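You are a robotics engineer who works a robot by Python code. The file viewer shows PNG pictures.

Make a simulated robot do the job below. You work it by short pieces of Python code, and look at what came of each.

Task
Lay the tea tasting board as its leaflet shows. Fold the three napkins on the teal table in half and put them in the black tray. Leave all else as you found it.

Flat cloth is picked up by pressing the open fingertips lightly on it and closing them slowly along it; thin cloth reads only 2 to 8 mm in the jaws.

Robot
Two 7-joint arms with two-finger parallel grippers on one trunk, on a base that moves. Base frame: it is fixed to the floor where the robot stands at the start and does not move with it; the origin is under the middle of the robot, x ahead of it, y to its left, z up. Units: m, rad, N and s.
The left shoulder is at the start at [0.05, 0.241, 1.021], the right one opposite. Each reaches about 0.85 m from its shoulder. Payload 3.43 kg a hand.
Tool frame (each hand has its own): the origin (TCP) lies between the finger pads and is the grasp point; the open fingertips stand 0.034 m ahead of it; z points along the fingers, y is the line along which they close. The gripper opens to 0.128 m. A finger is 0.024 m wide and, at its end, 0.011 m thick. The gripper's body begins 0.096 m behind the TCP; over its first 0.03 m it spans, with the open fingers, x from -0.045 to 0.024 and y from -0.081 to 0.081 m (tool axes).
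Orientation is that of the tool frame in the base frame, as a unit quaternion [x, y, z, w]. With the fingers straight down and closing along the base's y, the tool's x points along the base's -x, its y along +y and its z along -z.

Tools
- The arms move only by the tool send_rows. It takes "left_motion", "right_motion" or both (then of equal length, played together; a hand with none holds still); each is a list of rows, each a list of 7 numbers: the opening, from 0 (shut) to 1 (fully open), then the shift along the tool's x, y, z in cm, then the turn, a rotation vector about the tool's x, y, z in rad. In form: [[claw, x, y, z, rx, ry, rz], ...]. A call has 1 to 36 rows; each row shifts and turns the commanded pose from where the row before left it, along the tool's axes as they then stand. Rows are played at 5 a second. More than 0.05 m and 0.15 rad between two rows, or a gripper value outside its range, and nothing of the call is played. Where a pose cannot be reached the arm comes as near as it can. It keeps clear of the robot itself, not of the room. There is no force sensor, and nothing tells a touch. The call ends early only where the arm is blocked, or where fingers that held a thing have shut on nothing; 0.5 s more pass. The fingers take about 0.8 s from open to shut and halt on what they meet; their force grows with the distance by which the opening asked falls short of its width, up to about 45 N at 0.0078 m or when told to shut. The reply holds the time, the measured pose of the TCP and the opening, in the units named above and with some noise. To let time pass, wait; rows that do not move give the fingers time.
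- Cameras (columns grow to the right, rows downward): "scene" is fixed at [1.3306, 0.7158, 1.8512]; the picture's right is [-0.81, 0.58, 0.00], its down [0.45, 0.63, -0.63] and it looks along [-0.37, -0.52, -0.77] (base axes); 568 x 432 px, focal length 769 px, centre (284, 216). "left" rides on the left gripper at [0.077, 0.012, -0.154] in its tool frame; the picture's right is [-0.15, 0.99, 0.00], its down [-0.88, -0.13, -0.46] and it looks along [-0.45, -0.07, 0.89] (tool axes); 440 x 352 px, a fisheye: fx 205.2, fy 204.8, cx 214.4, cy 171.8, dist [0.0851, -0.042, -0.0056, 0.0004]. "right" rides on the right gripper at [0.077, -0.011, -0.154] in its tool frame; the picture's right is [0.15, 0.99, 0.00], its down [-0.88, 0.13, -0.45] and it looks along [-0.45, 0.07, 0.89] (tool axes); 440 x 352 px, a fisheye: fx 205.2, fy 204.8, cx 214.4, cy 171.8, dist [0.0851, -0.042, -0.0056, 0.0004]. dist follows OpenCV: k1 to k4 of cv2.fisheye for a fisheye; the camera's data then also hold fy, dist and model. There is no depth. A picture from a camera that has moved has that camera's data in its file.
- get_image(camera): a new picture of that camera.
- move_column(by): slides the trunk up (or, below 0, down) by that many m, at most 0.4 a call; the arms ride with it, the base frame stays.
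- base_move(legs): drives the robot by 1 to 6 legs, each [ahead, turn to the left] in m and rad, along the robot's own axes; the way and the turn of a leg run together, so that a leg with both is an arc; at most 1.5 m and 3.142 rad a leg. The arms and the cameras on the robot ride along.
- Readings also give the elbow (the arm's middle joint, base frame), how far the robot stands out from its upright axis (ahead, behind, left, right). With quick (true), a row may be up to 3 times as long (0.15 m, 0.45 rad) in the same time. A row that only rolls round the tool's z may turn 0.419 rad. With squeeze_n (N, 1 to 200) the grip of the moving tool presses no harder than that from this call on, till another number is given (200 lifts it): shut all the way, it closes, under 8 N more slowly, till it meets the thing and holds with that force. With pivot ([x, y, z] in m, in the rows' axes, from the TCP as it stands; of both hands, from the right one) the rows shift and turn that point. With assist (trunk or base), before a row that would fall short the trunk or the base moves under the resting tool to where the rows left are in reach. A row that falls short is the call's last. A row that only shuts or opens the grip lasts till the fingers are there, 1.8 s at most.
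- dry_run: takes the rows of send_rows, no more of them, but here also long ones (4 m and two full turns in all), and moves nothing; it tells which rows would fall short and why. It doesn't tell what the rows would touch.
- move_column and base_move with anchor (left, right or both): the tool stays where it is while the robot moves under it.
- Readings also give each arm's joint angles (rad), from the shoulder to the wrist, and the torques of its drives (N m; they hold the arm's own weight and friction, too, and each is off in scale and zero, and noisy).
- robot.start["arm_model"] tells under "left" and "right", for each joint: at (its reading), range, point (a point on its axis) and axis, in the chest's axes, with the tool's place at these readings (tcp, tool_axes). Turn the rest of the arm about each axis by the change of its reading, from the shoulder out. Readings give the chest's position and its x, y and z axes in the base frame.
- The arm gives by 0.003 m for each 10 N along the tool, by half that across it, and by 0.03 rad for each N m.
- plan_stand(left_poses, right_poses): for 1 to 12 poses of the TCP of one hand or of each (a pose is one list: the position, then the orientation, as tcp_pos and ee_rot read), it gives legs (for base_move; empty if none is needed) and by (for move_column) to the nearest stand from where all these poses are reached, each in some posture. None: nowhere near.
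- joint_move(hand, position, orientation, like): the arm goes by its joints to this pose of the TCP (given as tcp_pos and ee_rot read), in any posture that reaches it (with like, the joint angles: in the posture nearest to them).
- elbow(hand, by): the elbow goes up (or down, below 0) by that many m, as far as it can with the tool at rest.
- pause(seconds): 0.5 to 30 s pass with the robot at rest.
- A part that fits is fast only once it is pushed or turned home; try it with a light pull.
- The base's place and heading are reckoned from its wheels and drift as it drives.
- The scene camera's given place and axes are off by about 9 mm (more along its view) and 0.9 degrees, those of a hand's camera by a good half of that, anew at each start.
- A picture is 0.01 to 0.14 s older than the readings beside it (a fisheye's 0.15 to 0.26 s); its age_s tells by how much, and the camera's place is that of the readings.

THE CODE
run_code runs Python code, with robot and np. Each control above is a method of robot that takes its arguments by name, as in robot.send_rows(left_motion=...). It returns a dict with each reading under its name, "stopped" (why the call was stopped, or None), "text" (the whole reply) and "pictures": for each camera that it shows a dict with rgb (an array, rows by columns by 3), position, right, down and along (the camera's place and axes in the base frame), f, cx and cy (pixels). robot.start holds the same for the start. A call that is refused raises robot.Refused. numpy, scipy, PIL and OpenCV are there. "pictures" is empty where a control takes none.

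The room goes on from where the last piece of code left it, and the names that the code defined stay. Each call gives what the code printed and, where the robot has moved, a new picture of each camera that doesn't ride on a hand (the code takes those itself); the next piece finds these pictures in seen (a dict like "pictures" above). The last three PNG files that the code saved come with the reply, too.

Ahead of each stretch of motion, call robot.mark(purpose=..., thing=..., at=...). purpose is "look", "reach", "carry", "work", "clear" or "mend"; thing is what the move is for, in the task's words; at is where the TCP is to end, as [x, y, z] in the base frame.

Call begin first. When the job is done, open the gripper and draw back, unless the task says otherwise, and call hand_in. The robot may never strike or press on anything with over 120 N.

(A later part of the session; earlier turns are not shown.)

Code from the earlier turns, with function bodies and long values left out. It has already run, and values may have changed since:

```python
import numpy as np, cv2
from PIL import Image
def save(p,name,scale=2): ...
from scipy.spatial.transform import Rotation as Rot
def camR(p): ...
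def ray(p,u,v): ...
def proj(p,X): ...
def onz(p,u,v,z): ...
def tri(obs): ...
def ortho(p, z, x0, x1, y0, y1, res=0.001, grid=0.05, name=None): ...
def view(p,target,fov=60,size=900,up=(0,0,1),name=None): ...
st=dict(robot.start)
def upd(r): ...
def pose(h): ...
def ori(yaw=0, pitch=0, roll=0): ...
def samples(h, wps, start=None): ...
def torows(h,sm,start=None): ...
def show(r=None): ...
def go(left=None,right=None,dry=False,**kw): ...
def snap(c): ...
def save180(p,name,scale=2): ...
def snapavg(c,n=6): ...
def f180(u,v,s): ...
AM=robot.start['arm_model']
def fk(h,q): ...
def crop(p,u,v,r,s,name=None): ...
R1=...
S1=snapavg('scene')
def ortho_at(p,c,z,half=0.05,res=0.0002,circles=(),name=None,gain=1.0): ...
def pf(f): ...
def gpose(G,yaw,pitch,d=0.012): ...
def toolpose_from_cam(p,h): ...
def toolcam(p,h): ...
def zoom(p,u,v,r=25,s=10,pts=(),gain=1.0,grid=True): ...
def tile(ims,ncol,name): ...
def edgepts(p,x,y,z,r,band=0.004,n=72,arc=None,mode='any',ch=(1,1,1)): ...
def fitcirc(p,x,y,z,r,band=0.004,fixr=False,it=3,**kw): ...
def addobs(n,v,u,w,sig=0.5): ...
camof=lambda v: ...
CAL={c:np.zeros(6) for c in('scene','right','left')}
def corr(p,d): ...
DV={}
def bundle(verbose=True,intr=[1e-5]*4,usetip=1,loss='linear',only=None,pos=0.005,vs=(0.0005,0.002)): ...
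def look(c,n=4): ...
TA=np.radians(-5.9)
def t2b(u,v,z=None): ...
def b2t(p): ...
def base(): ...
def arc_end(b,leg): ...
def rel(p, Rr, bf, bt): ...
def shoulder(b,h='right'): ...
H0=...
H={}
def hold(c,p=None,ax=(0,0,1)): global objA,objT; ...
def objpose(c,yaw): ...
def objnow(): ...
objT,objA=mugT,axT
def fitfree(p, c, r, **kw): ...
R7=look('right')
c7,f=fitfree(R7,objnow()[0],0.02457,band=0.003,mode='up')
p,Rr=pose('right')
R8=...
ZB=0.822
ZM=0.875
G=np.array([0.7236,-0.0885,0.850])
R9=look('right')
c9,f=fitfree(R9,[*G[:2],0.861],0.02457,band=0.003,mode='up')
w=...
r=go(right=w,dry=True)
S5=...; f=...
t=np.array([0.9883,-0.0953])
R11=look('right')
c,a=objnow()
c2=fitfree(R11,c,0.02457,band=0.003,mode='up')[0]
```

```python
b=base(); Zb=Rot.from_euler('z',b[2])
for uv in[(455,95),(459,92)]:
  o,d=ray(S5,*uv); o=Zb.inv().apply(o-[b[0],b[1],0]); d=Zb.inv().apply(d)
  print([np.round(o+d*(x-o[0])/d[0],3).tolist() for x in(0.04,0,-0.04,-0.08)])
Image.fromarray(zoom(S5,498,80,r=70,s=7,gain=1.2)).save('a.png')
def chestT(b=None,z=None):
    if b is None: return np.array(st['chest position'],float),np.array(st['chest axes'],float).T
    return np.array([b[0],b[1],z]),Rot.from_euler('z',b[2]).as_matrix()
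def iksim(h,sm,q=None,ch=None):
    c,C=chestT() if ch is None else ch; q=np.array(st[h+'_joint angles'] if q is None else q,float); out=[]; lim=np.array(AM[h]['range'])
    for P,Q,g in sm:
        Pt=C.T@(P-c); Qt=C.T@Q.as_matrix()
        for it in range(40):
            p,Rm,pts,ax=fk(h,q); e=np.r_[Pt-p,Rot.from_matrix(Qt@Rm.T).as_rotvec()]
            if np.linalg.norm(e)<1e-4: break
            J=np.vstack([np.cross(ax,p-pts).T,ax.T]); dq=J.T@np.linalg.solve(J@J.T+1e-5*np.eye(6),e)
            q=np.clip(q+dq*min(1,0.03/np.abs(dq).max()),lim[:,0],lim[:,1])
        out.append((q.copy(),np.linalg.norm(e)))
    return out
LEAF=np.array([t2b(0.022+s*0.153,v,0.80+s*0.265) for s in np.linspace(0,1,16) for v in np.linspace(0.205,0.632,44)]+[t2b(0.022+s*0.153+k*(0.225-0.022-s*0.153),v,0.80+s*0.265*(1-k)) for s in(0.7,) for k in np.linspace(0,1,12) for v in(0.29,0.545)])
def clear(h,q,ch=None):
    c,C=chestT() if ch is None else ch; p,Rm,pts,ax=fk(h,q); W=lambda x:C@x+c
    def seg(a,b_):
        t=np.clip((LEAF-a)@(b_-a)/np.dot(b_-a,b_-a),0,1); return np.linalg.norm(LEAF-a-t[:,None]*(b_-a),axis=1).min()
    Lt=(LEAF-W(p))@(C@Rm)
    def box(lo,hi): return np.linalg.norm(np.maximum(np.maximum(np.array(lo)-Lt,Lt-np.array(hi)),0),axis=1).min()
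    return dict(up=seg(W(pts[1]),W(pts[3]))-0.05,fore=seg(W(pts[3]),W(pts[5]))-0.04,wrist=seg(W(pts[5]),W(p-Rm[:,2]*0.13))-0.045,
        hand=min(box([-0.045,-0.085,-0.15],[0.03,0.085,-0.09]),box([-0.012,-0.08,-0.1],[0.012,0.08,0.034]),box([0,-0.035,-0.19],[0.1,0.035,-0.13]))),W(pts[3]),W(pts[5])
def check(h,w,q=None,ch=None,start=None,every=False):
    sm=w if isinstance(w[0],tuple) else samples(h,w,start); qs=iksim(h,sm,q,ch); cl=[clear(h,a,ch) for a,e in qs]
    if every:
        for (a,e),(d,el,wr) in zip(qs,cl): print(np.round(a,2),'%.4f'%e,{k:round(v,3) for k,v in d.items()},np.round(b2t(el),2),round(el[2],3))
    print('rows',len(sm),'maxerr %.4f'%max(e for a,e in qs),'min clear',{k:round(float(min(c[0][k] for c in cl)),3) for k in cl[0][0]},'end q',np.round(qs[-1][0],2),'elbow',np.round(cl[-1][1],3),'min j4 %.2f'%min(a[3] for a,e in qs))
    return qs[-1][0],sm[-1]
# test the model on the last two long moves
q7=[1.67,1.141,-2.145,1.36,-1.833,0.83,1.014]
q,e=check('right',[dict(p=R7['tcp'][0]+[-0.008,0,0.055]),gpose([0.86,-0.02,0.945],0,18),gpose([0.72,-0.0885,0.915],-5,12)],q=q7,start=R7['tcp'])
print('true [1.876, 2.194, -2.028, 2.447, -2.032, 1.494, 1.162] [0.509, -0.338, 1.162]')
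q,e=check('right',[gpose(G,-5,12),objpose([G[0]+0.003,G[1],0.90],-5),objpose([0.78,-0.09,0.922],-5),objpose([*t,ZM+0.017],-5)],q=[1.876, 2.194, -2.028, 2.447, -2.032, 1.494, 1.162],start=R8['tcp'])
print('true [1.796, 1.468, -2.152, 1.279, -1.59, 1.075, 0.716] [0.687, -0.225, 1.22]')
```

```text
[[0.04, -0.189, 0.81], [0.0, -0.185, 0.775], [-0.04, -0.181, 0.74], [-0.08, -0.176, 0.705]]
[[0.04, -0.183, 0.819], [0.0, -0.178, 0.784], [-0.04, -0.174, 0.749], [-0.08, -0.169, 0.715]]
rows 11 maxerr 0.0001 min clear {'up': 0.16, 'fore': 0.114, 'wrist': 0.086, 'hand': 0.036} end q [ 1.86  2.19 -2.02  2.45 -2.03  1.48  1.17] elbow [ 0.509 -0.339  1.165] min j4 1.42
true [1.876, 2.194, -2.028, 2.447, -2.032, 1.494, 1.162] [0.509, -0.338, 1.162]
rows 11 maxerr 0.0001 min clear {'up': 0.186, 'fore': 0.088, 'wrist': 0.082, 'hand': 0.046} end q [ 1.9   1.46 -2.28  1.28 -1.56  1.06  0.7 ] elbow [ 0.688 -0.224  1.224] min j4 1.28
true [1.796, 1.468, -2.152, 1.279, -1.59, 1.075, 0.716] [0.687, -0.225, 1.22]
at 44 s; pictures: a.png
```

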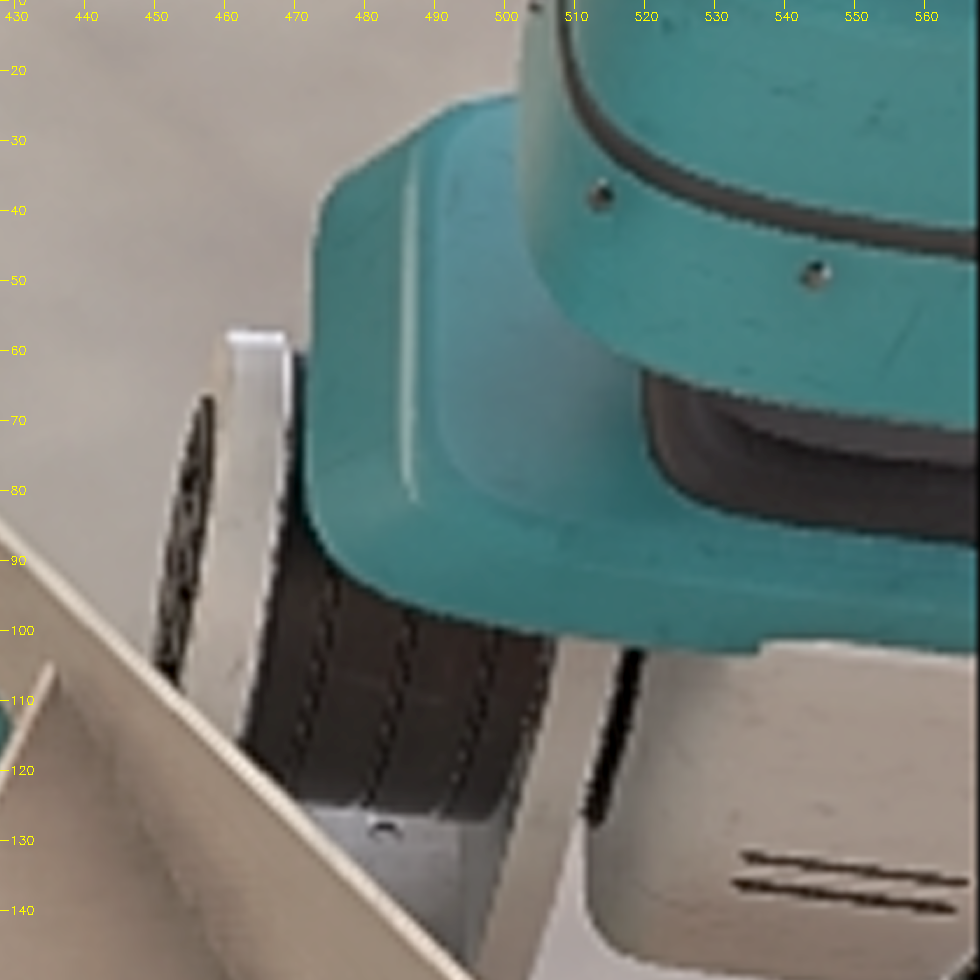

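```python
TD=np.degrees(TA)
IT={'omug':(0.354,0.90,0.848),'strA':(0.331,0.283,0.838),'strB':(0.598,0.616,0.838),'strC':(0.459,0.834,0.838),'olid':(0.319,0.373,0.815),'plid':(0.616,0.443,0.815),'glid':(0.626,0.724,0.815),'ocup':(0.619,0.521,0.83),'pcup':(0.483,0.929,0.83),'gcup':(0.551,0.844,0.83)}
VV={'p':0.109,'o':0.204,'g':0.299}
def az(sh,u,v): d=t2b(u,v)-sh; return np.degrees(np.arctan2(d[1],d[0]))
def simstand(v,hd,u=-0.228,zc=1.22):
    bA=np.r_[t2b(u,v),TA+np.pi/2]; bB=np.r_[t2b(u,v),TA+np.radians(hd)]
    sh=shoulder(bB); print('shoulder',b2t(sh))
    shA=shoulder(bA)
    hov=gpose(t2b(0.375,0.915,0.98),az(shA,0.375,0.915),25); p,Rr=rel(hov['p'],hov['R'],bA,base())
    q,e=check('right',[dict(p=pose('right')[0]+[-0.005,0,0.06]),dict(p=p,R=Rr)])
    q,e=check('right',[gpose(t2b(*IT['omug']),az(shA,0.354,0.9),25),gpose(t2b(0.37,0.92,0.95),az(shA,0.354,0.9),25)],q=q,ch=chestT(bA,zc),start=(hov['p'],hov['R']))
    cur=rel(e[0],e[1],bA,bB); ch=chestT(bB,zc)
    seq=[(None,(0.544,VV['o'],0.862),25,None),('strA',(0.544,VV['p'],0.875),22,-45),('strB',(0.544,VV['o'],0.875),25,None),('strC',(0.544,VV['g'],0.875),25,None),
     ('plid',(0.544,VV['p'],0.89),25,None),('olid',(0.544,VV['o'],0.89),12,-45),('glid',(0.544,VV['g'],0.89),30,None),('pcup',(0.464,VV['p'],0.845),30,None),('ocup',(0.464,VV['o'],0.845),25,None),('gcup',(0.464,VV['g'],0.845),30,None)]
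    for n,tg,pit,yw in seq:
        if n:
            s=IT[n]; y=az(sh,*s[:2]) if yw is None else yw
            print(n,'pick ',end=''); q,e=check('right',[gpose(t2b(s[0],s[1],0.94),y,pit),gpose(t2b(*s),y,pit),gpose(t2b(s[0],s[1],0.94),y,pit)],q=q,ch=ch,start=cur); cur=e[:2]
        y=(az(sh,*tg[:2])+TD)/2
        print(n,'place ',end=''); q,e=check('right',[gpose(t2b(tg[0],tg[1],0.94),y,pit),gpose(t2b(*tg),y,pit),gpose(t2b(tg[0],tg[1],0.94),y,pit)],q=q,ch=ch,start=cur); cur=e[:2]
simstand(0.575,50)
```

```text
shoulder [-0.01124391  0.45839041]
rows 5 maxerr 0.0001 min clear {'up': 0.187, 'fore': 0.205, 'wrist': 0.196, 'hand': 0.177} end q [ 1.96  1.92 -1.9   2.01 -2.04  1.42  1.02] elbow [ 0.589 -0.309  1.181] min j4 1.30
rows 7 maxerr 0.0001 min clear {'up': 0.083, 'fore': 0.109, 'wrist': 0.18, 'hand': 0.213} end q [ 1.94  1.88 -2.    2.01 -2.09  1.33  1.09] elbow [0.806 0.368 1.184] min j4 2.00
None place rows 11 maxerr 0.0001 min clear {'up': 0.047, 'fore': 0.046, 'wrist': 0.169, 'hand': 0.177} end q [ 1.97  2.01 -1.89  1.29 -1.92  1.16  0.43] elbow [0.599 0.026 1.17 ] min j4 1.20
strA pick rows 12 maxerr 0.0000 min clear {'up': 0.068, 'fore': -0.015, 'wrist': 0.039, 'hand': 0.025} end q [ 1.86  2.42 -1.85  2.25 -2.17  1.58  1.39] elbow [0.475 0.002 1.152] min j4 1.50
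strA place rows 11 maxerr 0.0001 min clear {'up': 0.045, 'fore': 0.052, 'wrist': 0.093, 'hand': 0.054} end q [ 2.    1.94 -1.86  0.88 -1.8   1.18  0.12] elbow [0.62  0.035 1.176] min j4 0.79
strB pick rows 19 maxerr 0.0001 min clear {'up': 0.061, 'fore': 0.07, 'wrist': 0.258, 'hand': 0.27} end q [ 1.81  1.16 -2.13  1.19 -1.65  0.95  0.73] elbow [0.765 0.202 1.243] min j4 1.02
strB place rows 15 maxerr 0.0001 min clear {'up': 0.048, 'fore': 0.047, 'wrist': 0.224, 'hand': 0.251} end q [ 1.98  2.02 -1.89  1.29 -1.93  1.17  0.43] elbow [0.599 0.026 1.168] min j4 1.22
strC pick rows 22 maxerr 0.0001 min clear {'up': 0.059, 'fore': 0.063, 'wrist': 0.188, 'hand': 0.182} end q [ 1.76  0.81 -2.06  1.36 -1.7   0.94  0.83] elbow [0.782 0.308 1.253] min j4 1.23
strC place rows 18 maxerr 0.0001 min clear {'up': 0.057, 'fore': 0.062, 'wrist': 0.191, 'hand': 0.188} end q [ 2.    1.95 -1.98  1.48 -1.97  1.19  0.63] elbow [0.618 0.034 1.173] min j4 1.42
plid pick rows 13 maxerr 0.0001 min clear {'up': 0.067, 'fore': 0.077, 'wrist': 0.252, 'hand': 0.265} end q [ 1.95  1.46 -2.2   1.2  -1.73  1.01  0.72] elbow [0.722 0.12  1.227] min j4 1.01
plid place rows 13 maxerr 0.0001 min clear {'up': 0.04, 'fore': 0.044, 'wrist': 0.236, 'hand': 0.271} end q [ 2.03  2.   -1.85  0.97 -1.88  1.15  0.16] elbow [0.605 0.029 1.165] min j4 0.91
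olid pick rows 17 maxerr 0.0001 min clear {'up': 0.06, 'fore': -0.001, 'wrist': 0.059, 'hand': 0.031} end q [ 1.95  2.2  -1.92  2.26 -1.97  1.7   1.61] elbow [0.545 0.011 1.151] min j4 1.20
olid place rows 12 maxerr 0.0001 min clear {'up': 0.06, 'fore': 0.058, 'wrist': 0.103, 'hand': 0.063} end q [ 2.03  1.81 -1.96  0.94 -1.74  1.35  0.25] elbow [0.653 0.053 1.189] min j4 0.90
glid pick rows 22 maxerr 0.0001 min clear {'up': 0.061, 'fore': 0.086, 'wrist': 0.292, 'hand': 0.283} end q [ 1.68  0.86 -2.1   0.87 -1.5   0.82  0.56] elbow [0.783 0.294 1.233] min j4 0.56
glid place rows 15 maxerr 0.0001 min clear {'up': 0.049, 'fore': 0.048, 'wrist': 0.204, 'hand': 0.238} end q [ 2.02  2.01 -2.    1.57 -2.08  1.14  0.69] elbow [0.602 0.028 1.162] min j4 1.04
pcup pick rows 22 maxerr 0.0001 min clear {'up': 0.053, 'fore': 0.06, 'wrist': 0.191, 'hand': 0.201} end q [ 1.65  0.53 -2.03  0.94 -1.56  0.83  0.61] elbow [0.77  0.395 1.234] min j4 0.72
pcup place rows 27 maxerr 0.0001 min clear {'up': 0.049, 'fore': 0.007, 'wrist': 0.136, 'hand': 0.161} end q [ 1.95  2.35 -1.75  1.48 -2.02  1.14  0.36] elbow [0.5   0.006 1.14 ] min j4 1.14
ocup pick rows 17 maxerr 0.0001 min clear {'up': 0.052, 'fore': 0.046, 'wrist': 0.163, 'hand': 0.189} end q [ 1.91  1.3  -2.24  1.17 -1.64  0.95  0.71] elbow [0.748 0.161 1.242] min j4 1.01
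ocup place rows 15 maxerr 0.0001 min clear {'up': 0.048, 'fore': -0.007, 'wrist': 0.142, 'hand': 0.171} end q [ 2.    2.29 -1.81  1.66 -2.05  1.3   0.53] elbow [0.523 0.01  1.138] min j4 1.29
gcup pick rows 23 maxerr 0.0001 min clear {'up': 0.047, 'fore': 0.042, 'wrist': 0.169, 'hand': 0.172} end q [ 1.69  0.68 -2.1   0.94 -1.52  0.81  0.61] elbow [0.78  0.349 1.239] min j4 0.72
gcup place rows 20 maxerr 0.0001 min clear {'up': 0.043, 'fore': -0.011, 'wrist': 0.122, 'hand': 0.157} end q [ 2.03  2.26 -1.94  1.91 -2.2   1.27  0.77] elbow [0.534 0.013 1.134] min j4 1.14
at 44 s; pictures: none, as the robot has not moved
```

```python
def simelbow(h,q,by):
    q=np.array(q,float); p0,R0_,pts,ax=fk(h,q); zt=pts[3][2]+by; lim=np.array(AM[h]['range'])
    for it in range(400):
        p,Rm,pts,ax=fk(h,q); J=np.vstack([np.cross(ax,p-pts).T,ax.T]); n=np.linalg.svd(J)[2][-1]
        dz=np.cross(ax[:3],pts[3]-pts[:3])[:,2]@n[:3]
        if abs(zt-pts[3][2])<0.001: break
        e=np.r_[p0-p,Rot.from_matrix(R0_@Rm.T).as_rotvec()]
        q=np.clip(q+0.01*n*np.sign(dz)*np.sign(zt-pts[3][2])+np.linalg.pinv(J)@e,lim[:,0],lim[:,1])
    return q
def simstand(v,hd,u=-0.228,zc=1.22,eb=0.05):
    bA=np.r_[t2b(u,v),TA+np.pi/2]; bB=np.r_[t2b(u,v),TA+np.radians(hd)]
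    sh=shoulder(bB); print('shoulder',b2t(sh))
    shA=shoulder(bA)
    hov=gpose(t2b(0.375,0.915,0.98),az(shA,0.375,0.915),25); p,Rr=rel(hov['p'],hov['R'],bA,base())
    q,e=check('right',[dict(p=pose('right')[0]+[-0.005,0,0.06]),dict(p=p,R=Rr)])
    q=simelbow('right',q,eb)
    q,e=check('right',[gpose(t2b(*IT['omug']),az(shA,0.354,0.9),25),gpose(t2b(0.37,0.92,0.95),az(shA,0.354,0.9),25)],q=q,ch=chestT(bA,zc),start=(hov['p'],hov['R']))
    cur=rel(e[0],e[1],bA,bB); ch=chestT(bB,zc)
    seq=[(None,(0.544,VV['o'],0.862),25,None),('strA',(0.544,VV['g'],0.875),10,-55),('strB',(0.544,VV['p'],0.875),25,None),('strC',(0.544,VV['o'],0.875),22,None),
     ('plid',(0.544,VV['p'],0.89),25,None),('olid',(0.544,VV['o'],0.89),12,-55),('glid',(0.544,VV['g'],0.89),30,None),('pcup',(0.464,VV['p'],0.845),28,None),('ocup',(0.464,VV['o'],0.845),22,None),('gcup',(0.464,VV['g'],0.845),28,None)]
    for n,tg,pit,yw in seq:
        if n:
            s=IT[n]; y=az(sh,*s[:2]) if yw is None else yw
            print(n,'pick ',end=''); q,e=check('right',[gpose(t2b(s[0],s[1],0.94),y,pit),gpose(t2b(*s),y,pit),gpose(t2b(s[0],s[1],0.94),y,pit)],q=q,ch=ch,start=cur); cur=e[:2]
        y=(az(sh,*tg[:2])+TD)/2
        print(n,'place ',end=''); q,e=check('right',[gpose(t2b(tg[0],tg[1],0.94),y,pit),gpose(t2b(*tg),y,pit),gpose(t2b(tg[0],tg[1],0.94),y,pit)],q=q,ch=ch,start=cur); cur=e[:2]
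simstand(0.575,50,eb=0.07)
```

```text
shoulder [-0.01124391  0.45839041]
rows 5 maxerr 0.0001 min clear {'up': 0.187, 'fore': 0.205, 'wrist': 0.196, 'hand': 0.177} end q [ 1.96  1.92 -1.9   2.01 -2.04  1.42  1.02] elbow [ 0.589 -0.309  1.181] min j4 1.30
rows 7 maxerr 0.0001 min clear {'up': 0.114, 'fore': 0.13, 'wrist': 0.18, 'hand': 0.213} end q [ 1.22  1.85 -1.45  2.01 -1.99  1.14  1.2 ] elbow [0.81  0.376 1.246] min j4 2.00
None place rows 11 maxerr 0.0000 min clear {'up': 0.117, 'fore': 0.109, 'wrist': 0.169, 'hand': 0.177} end q [ 1.27  1.96 -1.63  1.29 -1.57  0.88  0.49] elbow [0.611 0.028 1.248] min j4 1.20
strA pick rows 12 maxerr 0.0001 min clear {'up': 0.148, 'fore': 0.062, 'wrist': 0.084, 'hand': 0.045} end q [ 1.16  2.29 -1.56  2.07 -1.66  1.17  1.56] elbow [0.52  0.008 1.296] min j4 1.46
strA place rows 10 maxerr 0.0001 min clear {'up': 0.107, 'fore': 0.124, 'wrist': 0.129, 'hand': 0.084} end q [ 1.22  1.72 -1.43  1.13 -1.51  1.25  0.44] elbow [0.672 0.067 1.231] min j4 1.08
strB pick rows 14 maxerr 0.0001 min clear {'up': 0.062, 'fore': 0.104, 'wrist': 0.277, 'hand': 0.292} end q [ 1.31  1.2  -1.37  1.19 -1.91  1.14  0.68] elbow [0.761 0.192 1.189] min j4 1.05
strB place rows 17 maxerr 0.0001 min clear {'up': 0.088, 'fore': 0.104, 'wrist': 0.234, 'hand': 0.264} end q [ 1.29  1.93 -1.73  0.97 -1.32  0.86  0.17] elbow [0.616 0.03  1.242] min j4 0.88
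strC pick rows 25 maxerr 0.0001 min clear {'up': 0.043, 'fore': 0.085, 'wrist': 0.195, 'hand': 0.183} end q [ 1.32  0.82 -1.32  1.29 -1.99  1.28  0.68] elbow [0.779 0.305 1.169] min j4 1.13
strC place rows 20 maxerr 0.0001 min clear {'up': 0.074, 'fore': 0.12, 'wrist': 0.2, 'hand': 0.189} end q [ 1.16  1.92 -1.57  1.22 -1.46  0.91  0.42] elbow [0.623 0.035 1.255] min j4 1.16
plid pick rows 15 maxerr 0.0001 min clear {'up': 0.07, 'fore': 0.1, 'wrist': 0.26, 'hand': 0.264} end q [ 1.2   1.48 -1.34  1.2  -1.83  1.08  0.71] elbow [0.72  0.117 1.207] min j4 1.01
plid place rows 13 maxerr 0.0001 min clear {'up': 0.102, 'fore': 0.113, 'wrist': 0.236, 'hand': 0.271} end q [ 1.24  1.93 -1.72  0.97 -1.27  0.84  0.16] elbow [0.618 0.032 1.247] min j4 0.91
olid pick rows 17 maxerr 0.0001 min clear {'up': 0.146, 'fore': 0.057, 'wrist': 0.066, 'hand': 0.03} end q [ 0.91  2.13 -1.32  2.24 -1.72  1.18  1.95] elbow [0.581 0.03  1.315] min j4 1.20
olid place rows 12 maxerr 0.0001 min clear {'up': 0.115, 'fore': 0.13, 'wrist': 0.106, 'hand': 0.06} end q [ 1.06  1.78 -1.43  0.94 -1.32  1.14  0.24] elbow [0.66  0.058 1.244] min j4 0.90
glid pick rows 22 maxerr 0.0001 min clear {'up': 0.033, 'fore': 0.074, 'wrist': 0.292, 'hand': 0.283} end q [ 1.29  0.88 -1.23  0.87 -2.02  1.07  0.5 ] elbow [0.778 0.284 1.167] min j4 0.56
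glid place rows 15 maxerr 0.0001 min clear {'up': 0.072, 'fore': 0.116, 'wrist': 0.204, 'hand': 0.238} end q [ 1.01  1.94 -1.46  1.57 -1.79  0.76  0.86] elbow [0.624 0.038 1.272] min j4 1.04
pcup pick rows 22 maxerr 0.0001 min clear {'up': 0.023, 'fore': 0.046, 'wrist': 0.196, 'hand': 0.203} end q [ 1.33  0.52 -1.25  0.88 -2.08  1.15  0.47] elbow [0.764 0.395 1.159] min j4 0.64
pcup place rows 27 maxerr 0.0001 min clear {'up': 0.062, 'fore': 0.08, 'wrist': 0.143, 'hand': 0.165} end q [ 1.13  2.23 -1.76  1.44 -1.43  0.64  0.44] elbow [0.538 0.01  1.29 ] min j4 1.09
ocup pick rows 17 maxerr 0.0001 min clear {'up': 0.056, 'fore': 0.092, 'wrist': 0.172, 'hand': 0.193} end q [ 1.16  1.29 -1.16  1.09 -1.89  1.2   0.6 ] elbow [0.747 0.164 1.185] min j4 0.93
ocup place rows 15 maxerr 0.0000 min clear {'up': 0.089, 'fore': 0.098, 'wrist': 0.154, 'hand': 0.178} end q [ 1.03  2.17 -1.59  1.61 -1.51  0.77  0.63] elbow [0.562 0.019 1.301] min j4 1.22
gcup pick rows 23 maxerr 0.0001 min clear {'up': 0.028, 'fore': 0.062, 'wrist': 0.181, 'hand': 0.179} end q [ 1.29  0.68 -1.17  0.88 -2.09  1.16  0.47] elbow [0.774 0.347 1.157] min j4 0.65
gcup place rows 20 maxerr 0.0001 min clear {'up': 0.062, 'fore': 0.089, 'wrist': 0.129, 'hand': 0.161} end q [ 0.93  2.14 -1.49  1.88 -1.87  0.72  1.07] elbow [0.578 0.027 1.31 ] min j4 1.09
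at 44 s; pictures: none, as the robot has not moved
```

```python
R1c=corr(corr(R1,CAL['right']),DV['R1'])
print([np.round(onz(R1c,u/3,v/3,0),2) for u,v in[(33,543),(42,648),(45,700)]])
vC=0.575
bA=np.r_[t2b(-0.228,vC),TA+np.pi/2]; shA=shoulder(bA)
hov=gpose(t2b(0.375,0.915,0.98),az(shA,0.375,0.915),25); p,Rr=rel(hov['p'],hov['R'],bA,base())
w=[dict(p=pose('right')[0]+[-0.005,0,0.06],v=0.03),dict(p=p,R=Rr,g=0.70)]
r=go(right=w,dry=True)
if 'every row' in r['text']:
    robot.mark(purpose='reach',thing='orange mug',at=list(t2b(0.354,0.90,0.86)))
    go(right=w); upd(robot.elbow(hand='right',by=0.045)); show()
```

```text
[array([-0.61,  1.38,  0.  ]), array([-1.04,  1.42,  0.  ]), array([-1.32,  1.48,  0.  ])]
6 rows: every row is in reach
right err mm [-0.  -0.3  0.4] deg 0.27 w 0.0892
left [0.292  0.5057 1.1889] z [ 0.     0.004 -1.   ] y [-0.706  0.708  0.003] w 0.128 q [2.534, 0.993, -1.974, 2.063, 2.204, -1.719, 1.016] elb [0.001, 0.557, 1.369]
right [ 0.8917 -0.1025  0.9903] z [ 0.418 -0.049 -0.907] y [-0.122 -0.993 -0.002] w 0.0892 q [1.566, 1.895, -1.625, 2.009, -1.974, 1.297, 1.08] elb [0.59, -0.312, 1.221]
t 46.7 stopped None base [0.2325, 0.0907, 0.774] chest [0.2309, 0.0945, 1.2213] out [0.39, 0.28, 0.56, 0.66]
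at 47 s; pictures: scene
```

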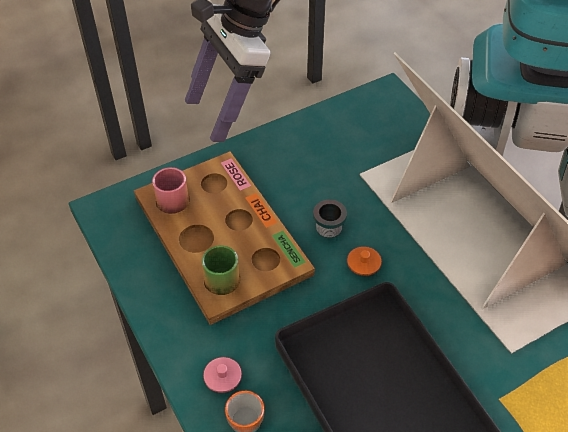

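```python
b=base(); turn=TA+np.pi/2-b[2]; d=vC-b2t(b)[1]; print(turn,d)
r=upd(robot.base_move(legs=[[0,float(turn)],[float(d),0]])); show(); print(b2t(base()))
R13=look('right'); save(R13,'a.png',3)
ortho(R13,0.80,0.55,1.3,0.25,1.15,res=0.0008,grid=0.1,name='b.png');
```

```text
0.6938219009272311 0.35460670005865375
left [0.0446 0.8015 1.1886] z [-0.001  0.001 -1.   ] y [-0.997  0.081  0.001] w 0.128 q [2.532, 0.993, -1.972, 2.063, 2.204, -1.721, 1.018] elb [-0.211, 0.652, 1.368]
right [0.8953 0.7261 0.9902] z [ 0.351  0.231 -0.907] y [ 0.548 -0.837 -0.001] w 0.0892 q [1.567, 1.895, -1.625, 2.011, -1.974, 1.297, 1.08] elb [0.801, 0.371, 1.221]
t 51.1 stopped None base [0.2592, 0.4479, 1.479] chest [0.2642, 0.4485, 1.2213] out [0.39, 0.28, 0.56, 0.66]
[-0.2385234   0.57844571]
at 52 s; pictures: scene, a.png, b.png
```

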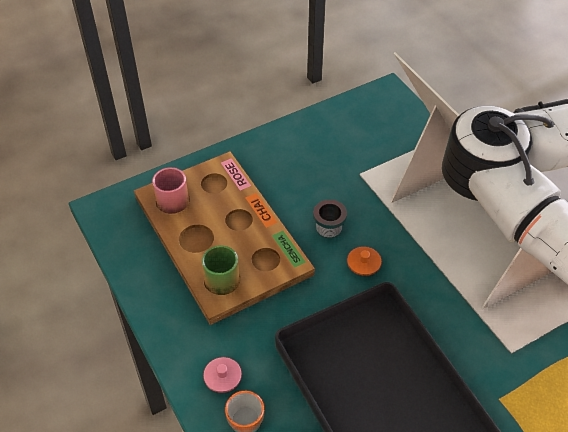

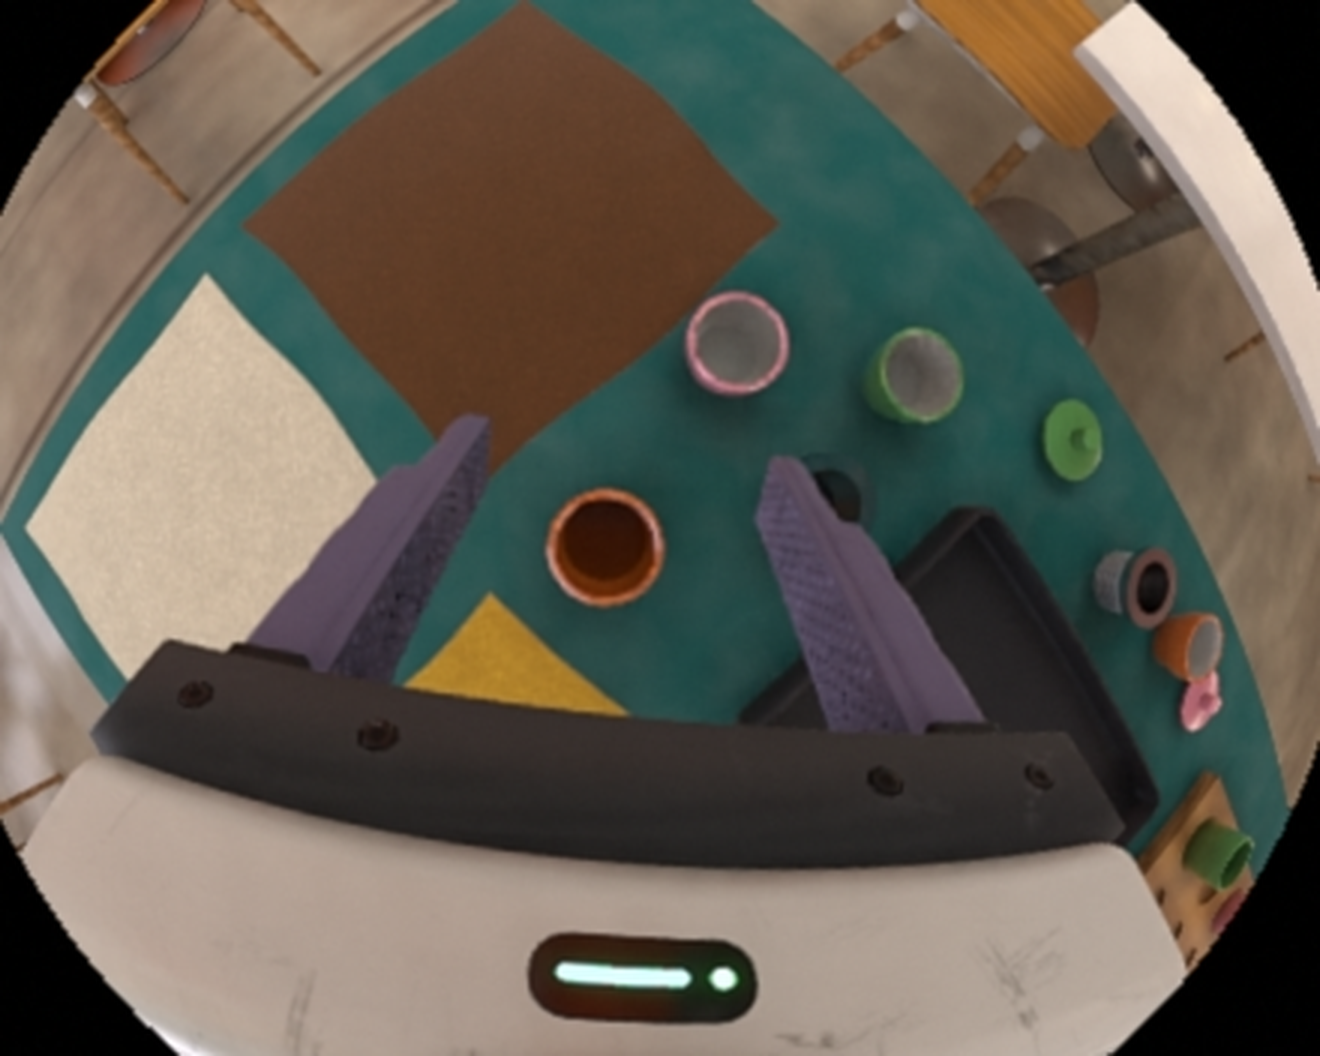

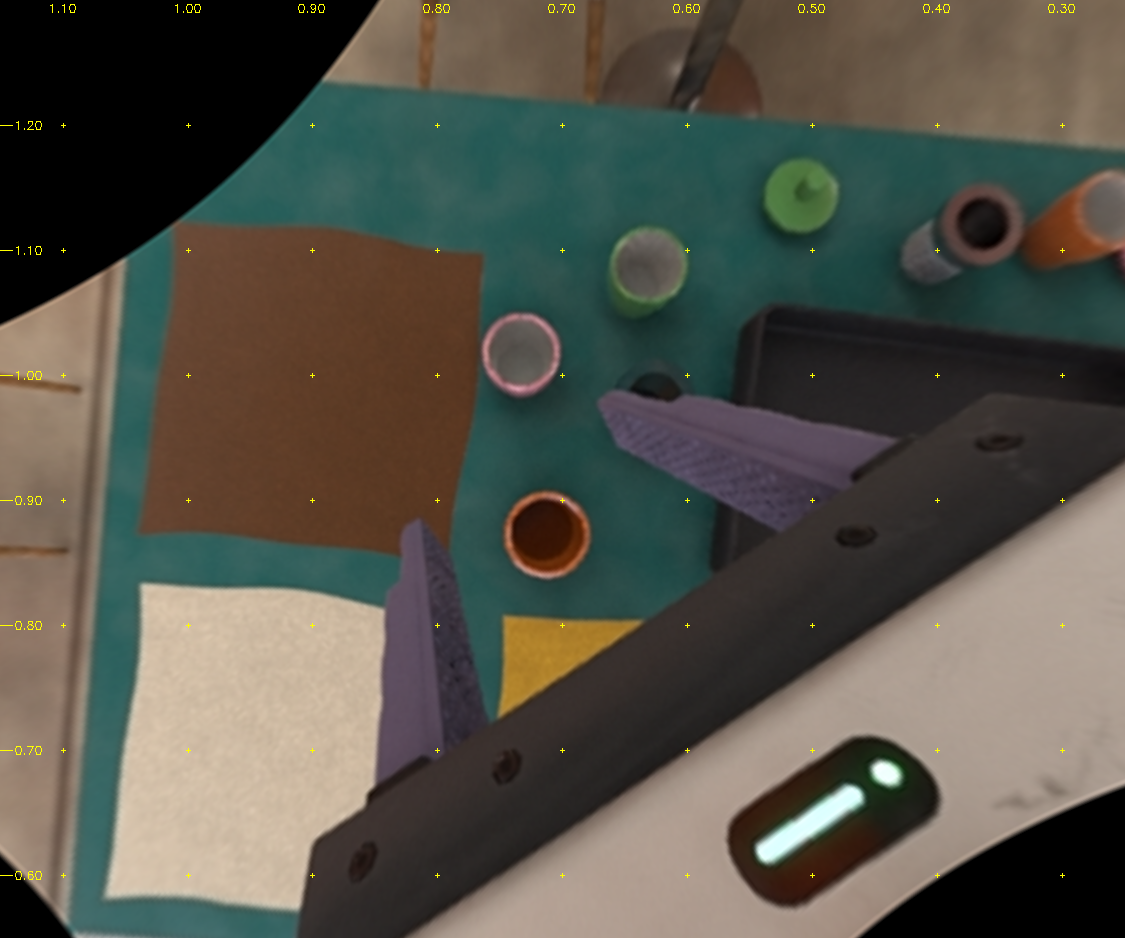

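```python
P13={}
for n,uv,z,r_,m in [('omug',(605,547),0.861,0.0245,'up'),('pcup',(737,343),0.84,0.0272,'any'),('gcup',(919,374),0.84,0.0272,'any'),('glid',(1073,440),0.808,0.0282,'down'),('strB',(1151,586),0.845,0.0282,'any')]:
    c=onz(R13,uv[0]/3,uv[1]/3,z); f=fitcirc(R13,c[0],c[1],z,r_,band=0.003,mode=m); print(n,end=' '); pf(f); P13[n]=f['c']
G=np.r_[P13['omug'][:2],0.848]; yw=33
w=[dict(**gpose(G+[0,0,0.04],yw,25),g=0.68,v=0.035),dict(**gpose(G,yw,25),v=0.015)]
check('right',w)
go(right=w); go(right=[dict(g=0.0)],squeeze_n=20)
R14=look('right'); c,f=fitfree(R14,[*G[:2],0.861],0.02457,band=0.003,mode='up'); pf(f); print(c); hold(f['c'],R14); print(objT); save(R14,'a.png',2)
```

```text
omug [0.876  0.7164 0.861 ] r 0.0243 med 0.32mm n 72
pcup [1.0047 0.7336 0.84  ] r 0.0278 med 0.12mm n 71
gcup [1.0668 0.6428 0.84  ] r 0.0273 med 0.20mm n 71
glid [1.1383 0.5143 0.808 ] r 0.0285 med 0.26mm n 72
strB [1.093  0.4105 0.845 ] r 0.0283 med 0.28mm n 72
rows 6 maxerr 0.0000 min clear {'up': 0.106, 'fore': 0.123, 'wrist': 0.185, 'hand': 0.206} end q [ 1.44  1.8  -1.98  1.99 -2.28  0.94  1.42] elbow [0.809 0.398 1.22 ] min j4 1.99
right err mm [ 0.1 -0.3 -0.1] deg 0.27 w 0.0862
right err mm [ 0.  -0.1 -0.1] deg 0.0 w 0.0553
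[0.8767 0.716  0.861 ] r 0.0246 med 0.09mm n 67
[0.8766956  0.71599432 0.86105986]
[0.00599627 0.00028879 0.00024126]
at 56 s; pictures: scene, a.png
```

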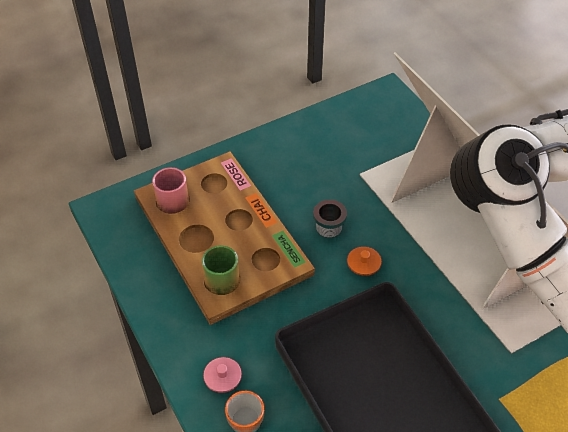

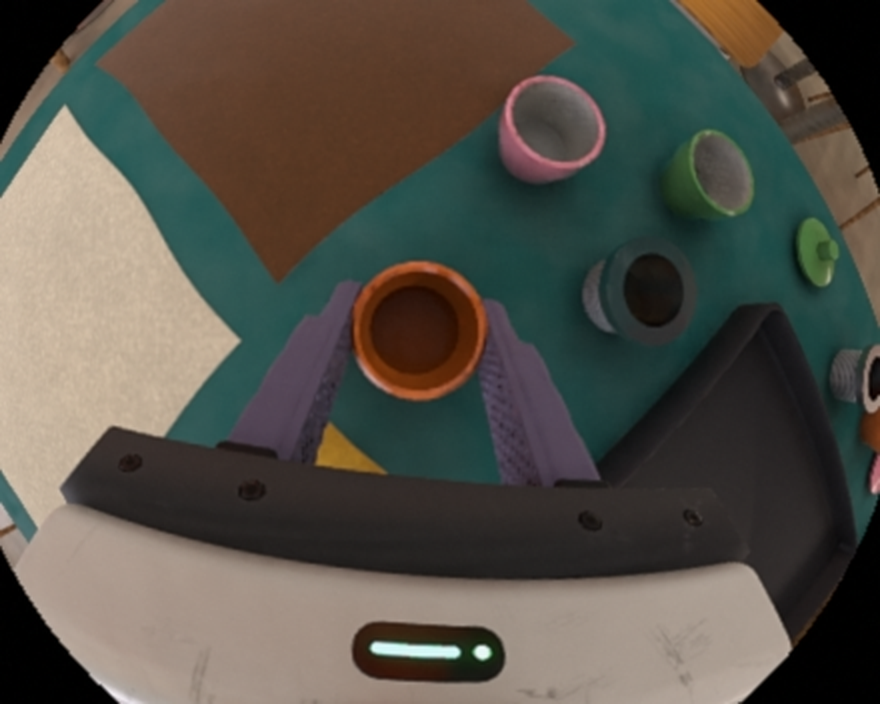

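```python
robot.mark(purpose='carry',thing='orange mug',at=[0.998,0.0,0.875])
w=[dict(**objpose([0.878,0.717,0.90],33),v=0.02),dict(**objpose([0.90,0.70,0.96],30))]
check('right',w); go(right=w)
b=base(); r=upd(robot.base_move(legs=[[0,float(TA+np.radians(54)-b[2])]])); show(); print(b2t(base()),b2t(st['chest position']))
w=[dict(**objpose([0.935,0.03,0.965],-18))]
q,e=check('right',w,every=True)
```

```text
rows 4 maxerr 0.0000 min clear {'up': 0.109, 'fore': 0.128, 'wrist': 0.187, 'hand': 0.204} end q [ 1.47  1.96 -1.67  2.06 -2.03  1.19  1.18] elbow [0.793 0.353 1.229] min j4 2.02
right err mm [-0.5 -0.3  1. ] deg 0.22 w 0.0553
left [0.2936 0.8633 1.1886] z [-0.001  0.002 -1.   ] y [-0.759  0.651  0.002] w 0.128 q [2.531, 0.991, -1.972, 2.063, 2.203, -1.719, 1.018] elb [0.0, 0.892, 1.369]
right [0.9203 0.281  0.9576] z [ 0.42  -0.046 -0.906] y [-0.109 -0.994  0.001] w 0.0553 q [1.518, 1.96, -1.709, 2.063, -2.049, 1.21, 1.183] elb [0.637, 0.06, 1.224]
t 59.4 stopped None base [0.2651, 0.4493, 0.859] chest [0.2642, 0.4484, 1.2219] out [0.38, 0.28, 0.56, 0.65]
[-0.23279857  0.58044477] [-0.23360129  0.57945702]
[ 1.52  2.04 -1.71  2.04 -2.03  1.18  1.11] 0.0000 {'up': np.float64(0.112), 'fore': np.float64(0.109), 'wrist': np.float64(0.151), 'hand': np.float64(0.16)} [0.16 0.22] 1.226
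[ 1.51  2.11 -1.71  2.   -2.    1.14  1.03] 0.0000 {'up': np.float64(0.117), 'fore': np.float64(0.108), 'wrist': np.float64(0.156), 'hand': np.float64(0.162)} [0.14 0.21] 1.227
[ 1.51  2.17 -1.71  1.95 -1.96  1.11  0.95] 0.0000 {'up': np.float64(0.122), 'fore': np.float64(0.107), 'wrist': np.float64(0.162), 'hand': np.float64(0.165)} [0.12 0.2 ] 1.228
[ 1.51  2.22 -1.71  1.89 -1.93  1.09  0.86] 0.0000 {'up': np.float64(0.128), 'fore': np.float64(0.106), 'wrist': np.float64(0.167), 'hand': np.float64(0.168)} [0.11 0.19] 1.229
[ 1.52  2.25 -1.71  1.81 -1.88  1.06  0.78] 0.0000 {'up': np.float64(0.132), 'fore': np.float64(0.105), 'wrist': np.float64(0.172), 'hand': np.float64(0.171)} [0.1  0.19] 1.229
[ 1.52  2.28 -1.71  1.73 -1.84  1.05  0.69] 0.0000 {'up': np.float64(0.135), 'fore': np.float64(0.105), 'wrist': np.float64(0.177), 'hand': np.float64(0.174)} [0.09 0.19] 1.228
[ 1.53  2.29 -1.71  1.63 -1.8   1.03  0.6 ] 0.0000 {'up': np.float64(0.135), 'fore': np.float64(0.104), 'wrist': np.float64(0.183), 'hand': np.float64(0.181)} [0.09 0.19] 1.226
rows 7 maxerr 0.0000 min clear {'up': 0.112, 'fore': 0.104, 'wrist': 0.151, 'hand': 0.16} end q [ 1.53  2.29 -1.71  1.63 -1.8   1.03  0.6 ] elbow [0.541 0.024 1.226] min j4 1.63
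at 59 s; pictures: scene
```

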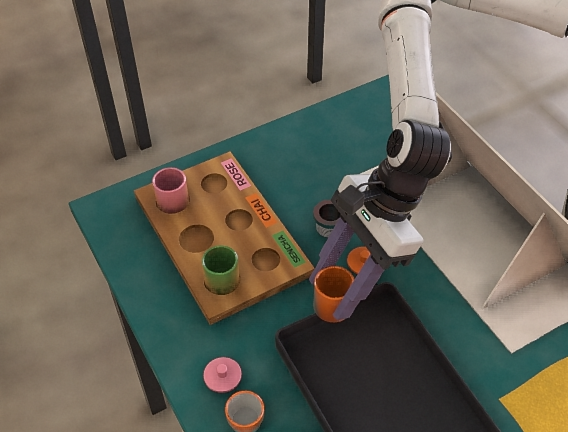

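```python
w=[dict(**objpose([0.925,0.025,0.962],-18))]
go(right=w); R15=look('right'); save(R15,'a.png',2); show()
def meas(p,c,r,mode='up',band=0.006,**kw):
    f=fitcirc(p,*c,r,band=band,mode=mode,fixr=True,it=1,**kw); f=fitcirc(p,*f['c'],r,band=0.003,mode=mode,**kw); pf(f); return f['c']
c=meas(R15,[0.998,0.005,ZB],0.0293); H['Ro']=c
MG=meas(R15,[1.007,0.10,ZM],0.0245); MP=meas(R15,[0.988,-0.09,ZM],0.0245)
tile([ortho_at(R15,q,q[2],half=0.04,circles=[(*q,r_)]) for q,r_ in[(c,0.0293),(MG,0.0245),(MP,0.0245)]],3,'b.png')
```

```text
right err mm [-0.3 -0.7  0.1] deg 0.24 w 0.0553
left [0.2939 0.863  1.1888] z [-0.001  0.002 -1.   ] y [-0.759  0.651  0.002] w 0.128 q [2.534, 0.99, -1.969, 2.056, 2.21, -1.724, 1.016] elb [0.0, 0.892, 1.367]
right [0.9195 0.0264 0.9596] z [ 0.402 -0.131 -0.906] y [-0.311 -0.95  -0.   ] w 0.0553 q [1.515, 2.325, -1.709, 1.66, -1.791, 1.016, 0.593] elb [0.531, 0.022, 1.227]
t 61.8 stopped None base [0.2651, 0.4493, 0.859] chest [0.2643, 0.4481, 1.2188] out [0.38, 0.28, 0.56, 0.81]
[1.0006 0.0078 0.822 ] r 0.0292 med 0.17mm n 65
[1.0093 0.103  0.875 ] r 0.0244 med 0.12mm n 72
[ 0.9921 -0.0875  0.875 ] r 0.0244 med 0.09mm n 72
Traceback (most recent call last):
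  File "code38", line 7, in <module>
    tile([ortho_at(R15,q,q[2],half=0.04,circles=[(*q,r_)]) for q,r_ in[(c,0.0293),(MG,0.0245),(MP,0.0245)]],3,'b.png')
    ~~~~^^^^^^^^^^^^^^^^^^^^^^^^^^^^^^^^^^^^^^^^^^^^^^^^^^^^^^^^^^^^^^^^^^^^^^^^^^^^^^^^^^^^^^^^^^^^^^^^^^^^^^^^^^^^^^
  File "code14", line 24, in tile
    Image.fromarray(np.vstack([np.hstack(ims[i:i+ncol]) for i in range(0,len(ims),ncol)])).save(name)
                               ~~~~~~~~~^^^^^^^^^^^^^^^
ValueError: all the input array dimensions except for the concatenation axis must match exactly, but along dimension 0, the array at index 0 has size 401 and the array at index 2 has size 400
at 62 s; pictures: scene, a.png
```

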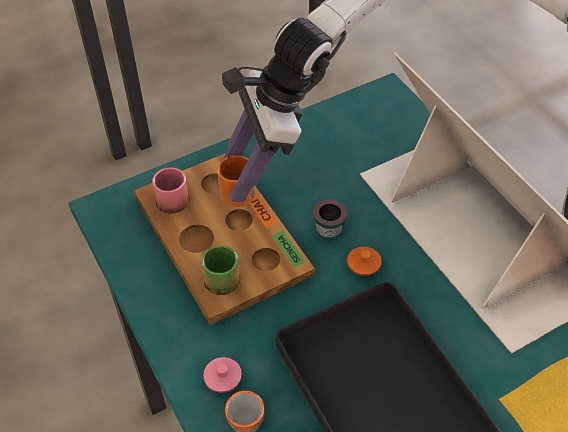

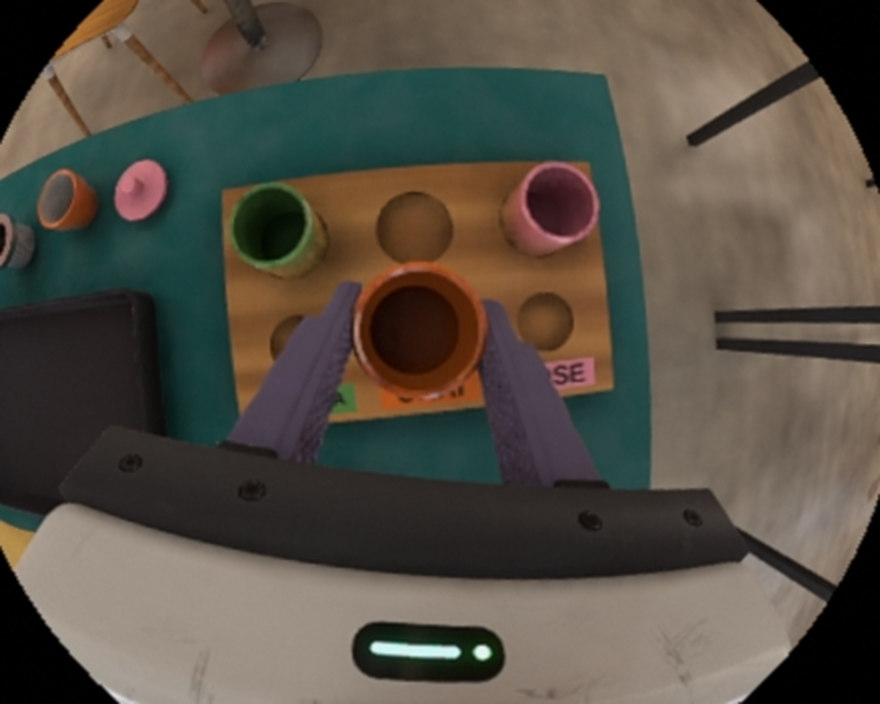

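```python
def tile(ims,ncol,name):
    h=min(i.shape[0] for i in ims); w=min(i.shape[1] for i in ims); ims=[i[:h,:w] for i in ims]
    while len(ims)%ncol: ims=ims+[np.zeros_like(ims[0])]
    Image.fromarray(np.vstack([np.hstack(ims[i:i+ncol]) for i in range(0,len(ims),ncol)])).save(name)
t=H['Ro'][:2]
w=[dict(**objpose([t[0]-0.012,t[1]+0.003,0.925],-18)),dict(**objpose([*t,ZM+0.016],-18),v=0.015)]
check('right',w); go(right=w); R16=look('right'); S6=corr(snapavg('scene'),CAL['scene'])
c,a=objnow(); print(c,a,fitfree(R16,c,0.02457,band=0.003,mode='up')[0])
g_=meas(R16,MG,0.0245); p_=meas(R16,MP,0.0245); print('shift',((g_+p_)-(MG+MP))/2*1000)
meas(S6,c-[0,0.012,0],0.0245); meas(S6,[1.0092,0.09,ZM],0.0245); meas(S6,[0.989,-0.099,ZM],0.0245)
Image.fromarray(zoom(S6,196,225,r=55,s=8,gain=1.2)).save('b.png')
```

```text
rows 5 maxerr 0.0000 min clear {'up': 0.086, 'fore': 0.082, 'wrist': 0.194, 'hand': 0.204} end q [ 1.66  2.03 -1.99  1.22 -1.68  0.83  0.45] elbow [0.617 0.05  1.2  ] min j4 1.22
right err mm [ 0.7  0.6 -0.2] deg 0.22 w 0.0553
[1.00098848 0.00840549 0.89118003] [ 0.00281716 -0.00269096  0.99999241] [1.00159109 0.00841349 0.8906577 ]
[1.0085 0.103  0.875 ] r 0.0244 med 0.09mm n 72
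[ 0.9914 -0.0883  0.875 ] r 0.0245 med 0.10mm n 67
shift [-0.76338286 -0.36246794  0.        ]
[ 1.002  -0.005   0.8912] r 0.0242 med 0.64mm n 48
[1.0091 0.0899 0.875 ] r 0.0245 med 0.17mm n 69
[ 0.9891 -0.0998  0.875 ] r 0.0245 med 0.21mm n 72
at 64 s; pictures: scene, b.png
```

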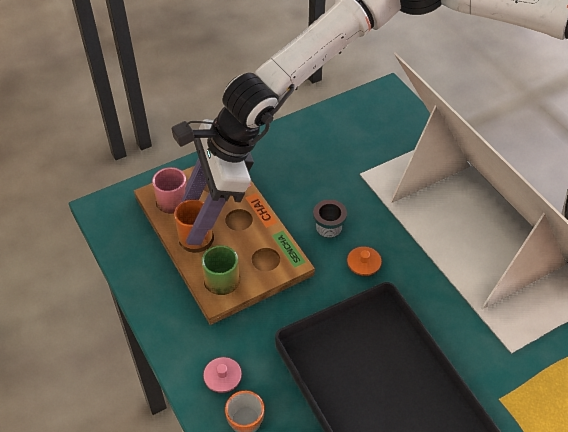

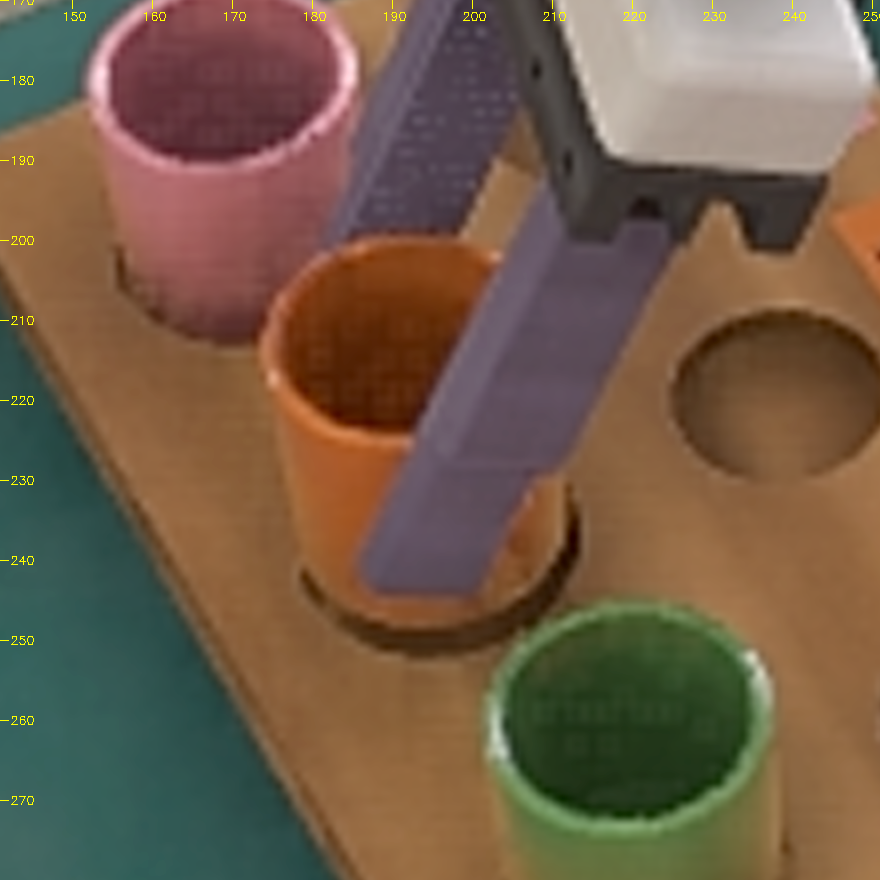

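```python
ctop=fitfree(R16,c,0.02457,band=0.003,mode='up')[0]
cb=meas(R16,ctop-[0,0,0.057],0.0245,band=0.003); print('bottom-top',(cb-ctop)*1000)
cb0=meas(R14,np.array([0.8767,0.716,0.804]),0.0245,band=0.003)
ax=(ctop-cb)/np.linalg.norm(ctop-cb); print(ax)
if np.hypot(*ax[:2])<0.03:
    hold(ctop,R16,ax)
    t=np.array([0.9997,0.0075])
    go(right=[dict(**objpose([*t,ZM+0.011],-18),v=0.005),dict(**objpose([*t,ZM],-18),v=0.004)])
    R17=look('right'); c,a=objnow(); c2=fitfree(R17,c,0.02457,band=0.003,mode='up')[0]; print(c,a,c2)
    if abs(c2[2]-ZM)<0.002:
        robot.mark(purpose='clear',thing='orange mug',at=[0.97,0.02,0.95])
        go(right=[dict(g=0.55)])
        R18=look('right'); MO=fitfree(R18,c,0.02457,band=0.003,mode='up')[0]; print(MO)
show()
```

```text
[1.0016 0.0088 0.8337] r 0.0245 med 0.10mm n 72
bottom-top [  0.01162545   0.41017212 -57.        ]
[0.8768 0.7162 0.804 ] r 0.0245 med 0.13mm n 72
[-0.00020395 -0.00719582  0.99997409]
right err mm [ 0.2  0.  -0.3] deg 0.19 w 0.0553
[0.99978726 0.00763115 0.87478988] [-0.00277339  0.00155246  0.99999495] [0.99997088 0.00784562 0.87484273]
right err mm [0.1 0.  0. ] deg 0.11 w 0.0703
[0.99977586 0.00736878 0.87464364]
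left [0.2938 0.863  1.1887] z [-0.001  0.002 -1.   ] y [-0.759  0.651  0.002] w 0.128 q [2.531, 0.991, -1.972, 2.061, 2.204, -1.719, 1.018] elb [0.0, 0.892, 1.369]
right [0.9941 0.0097 0.873 ] z [ 0.4   -0.134 -0.907] y [-0.308 -0.951  0.005] w 0.0703 q [1.691, 2.016, -2.073, 1.196, -1.679, 0.785, 0.461] elb [0.621, 0.052, 1.198]
t 66.9 stopped None base [0.2651, 0.4493, 0.859] chest [0.2642, 0.4482, 1.2216] out [0.38, 0.28, 0.56, 0.88]
at 67 s; pictures: scene
```

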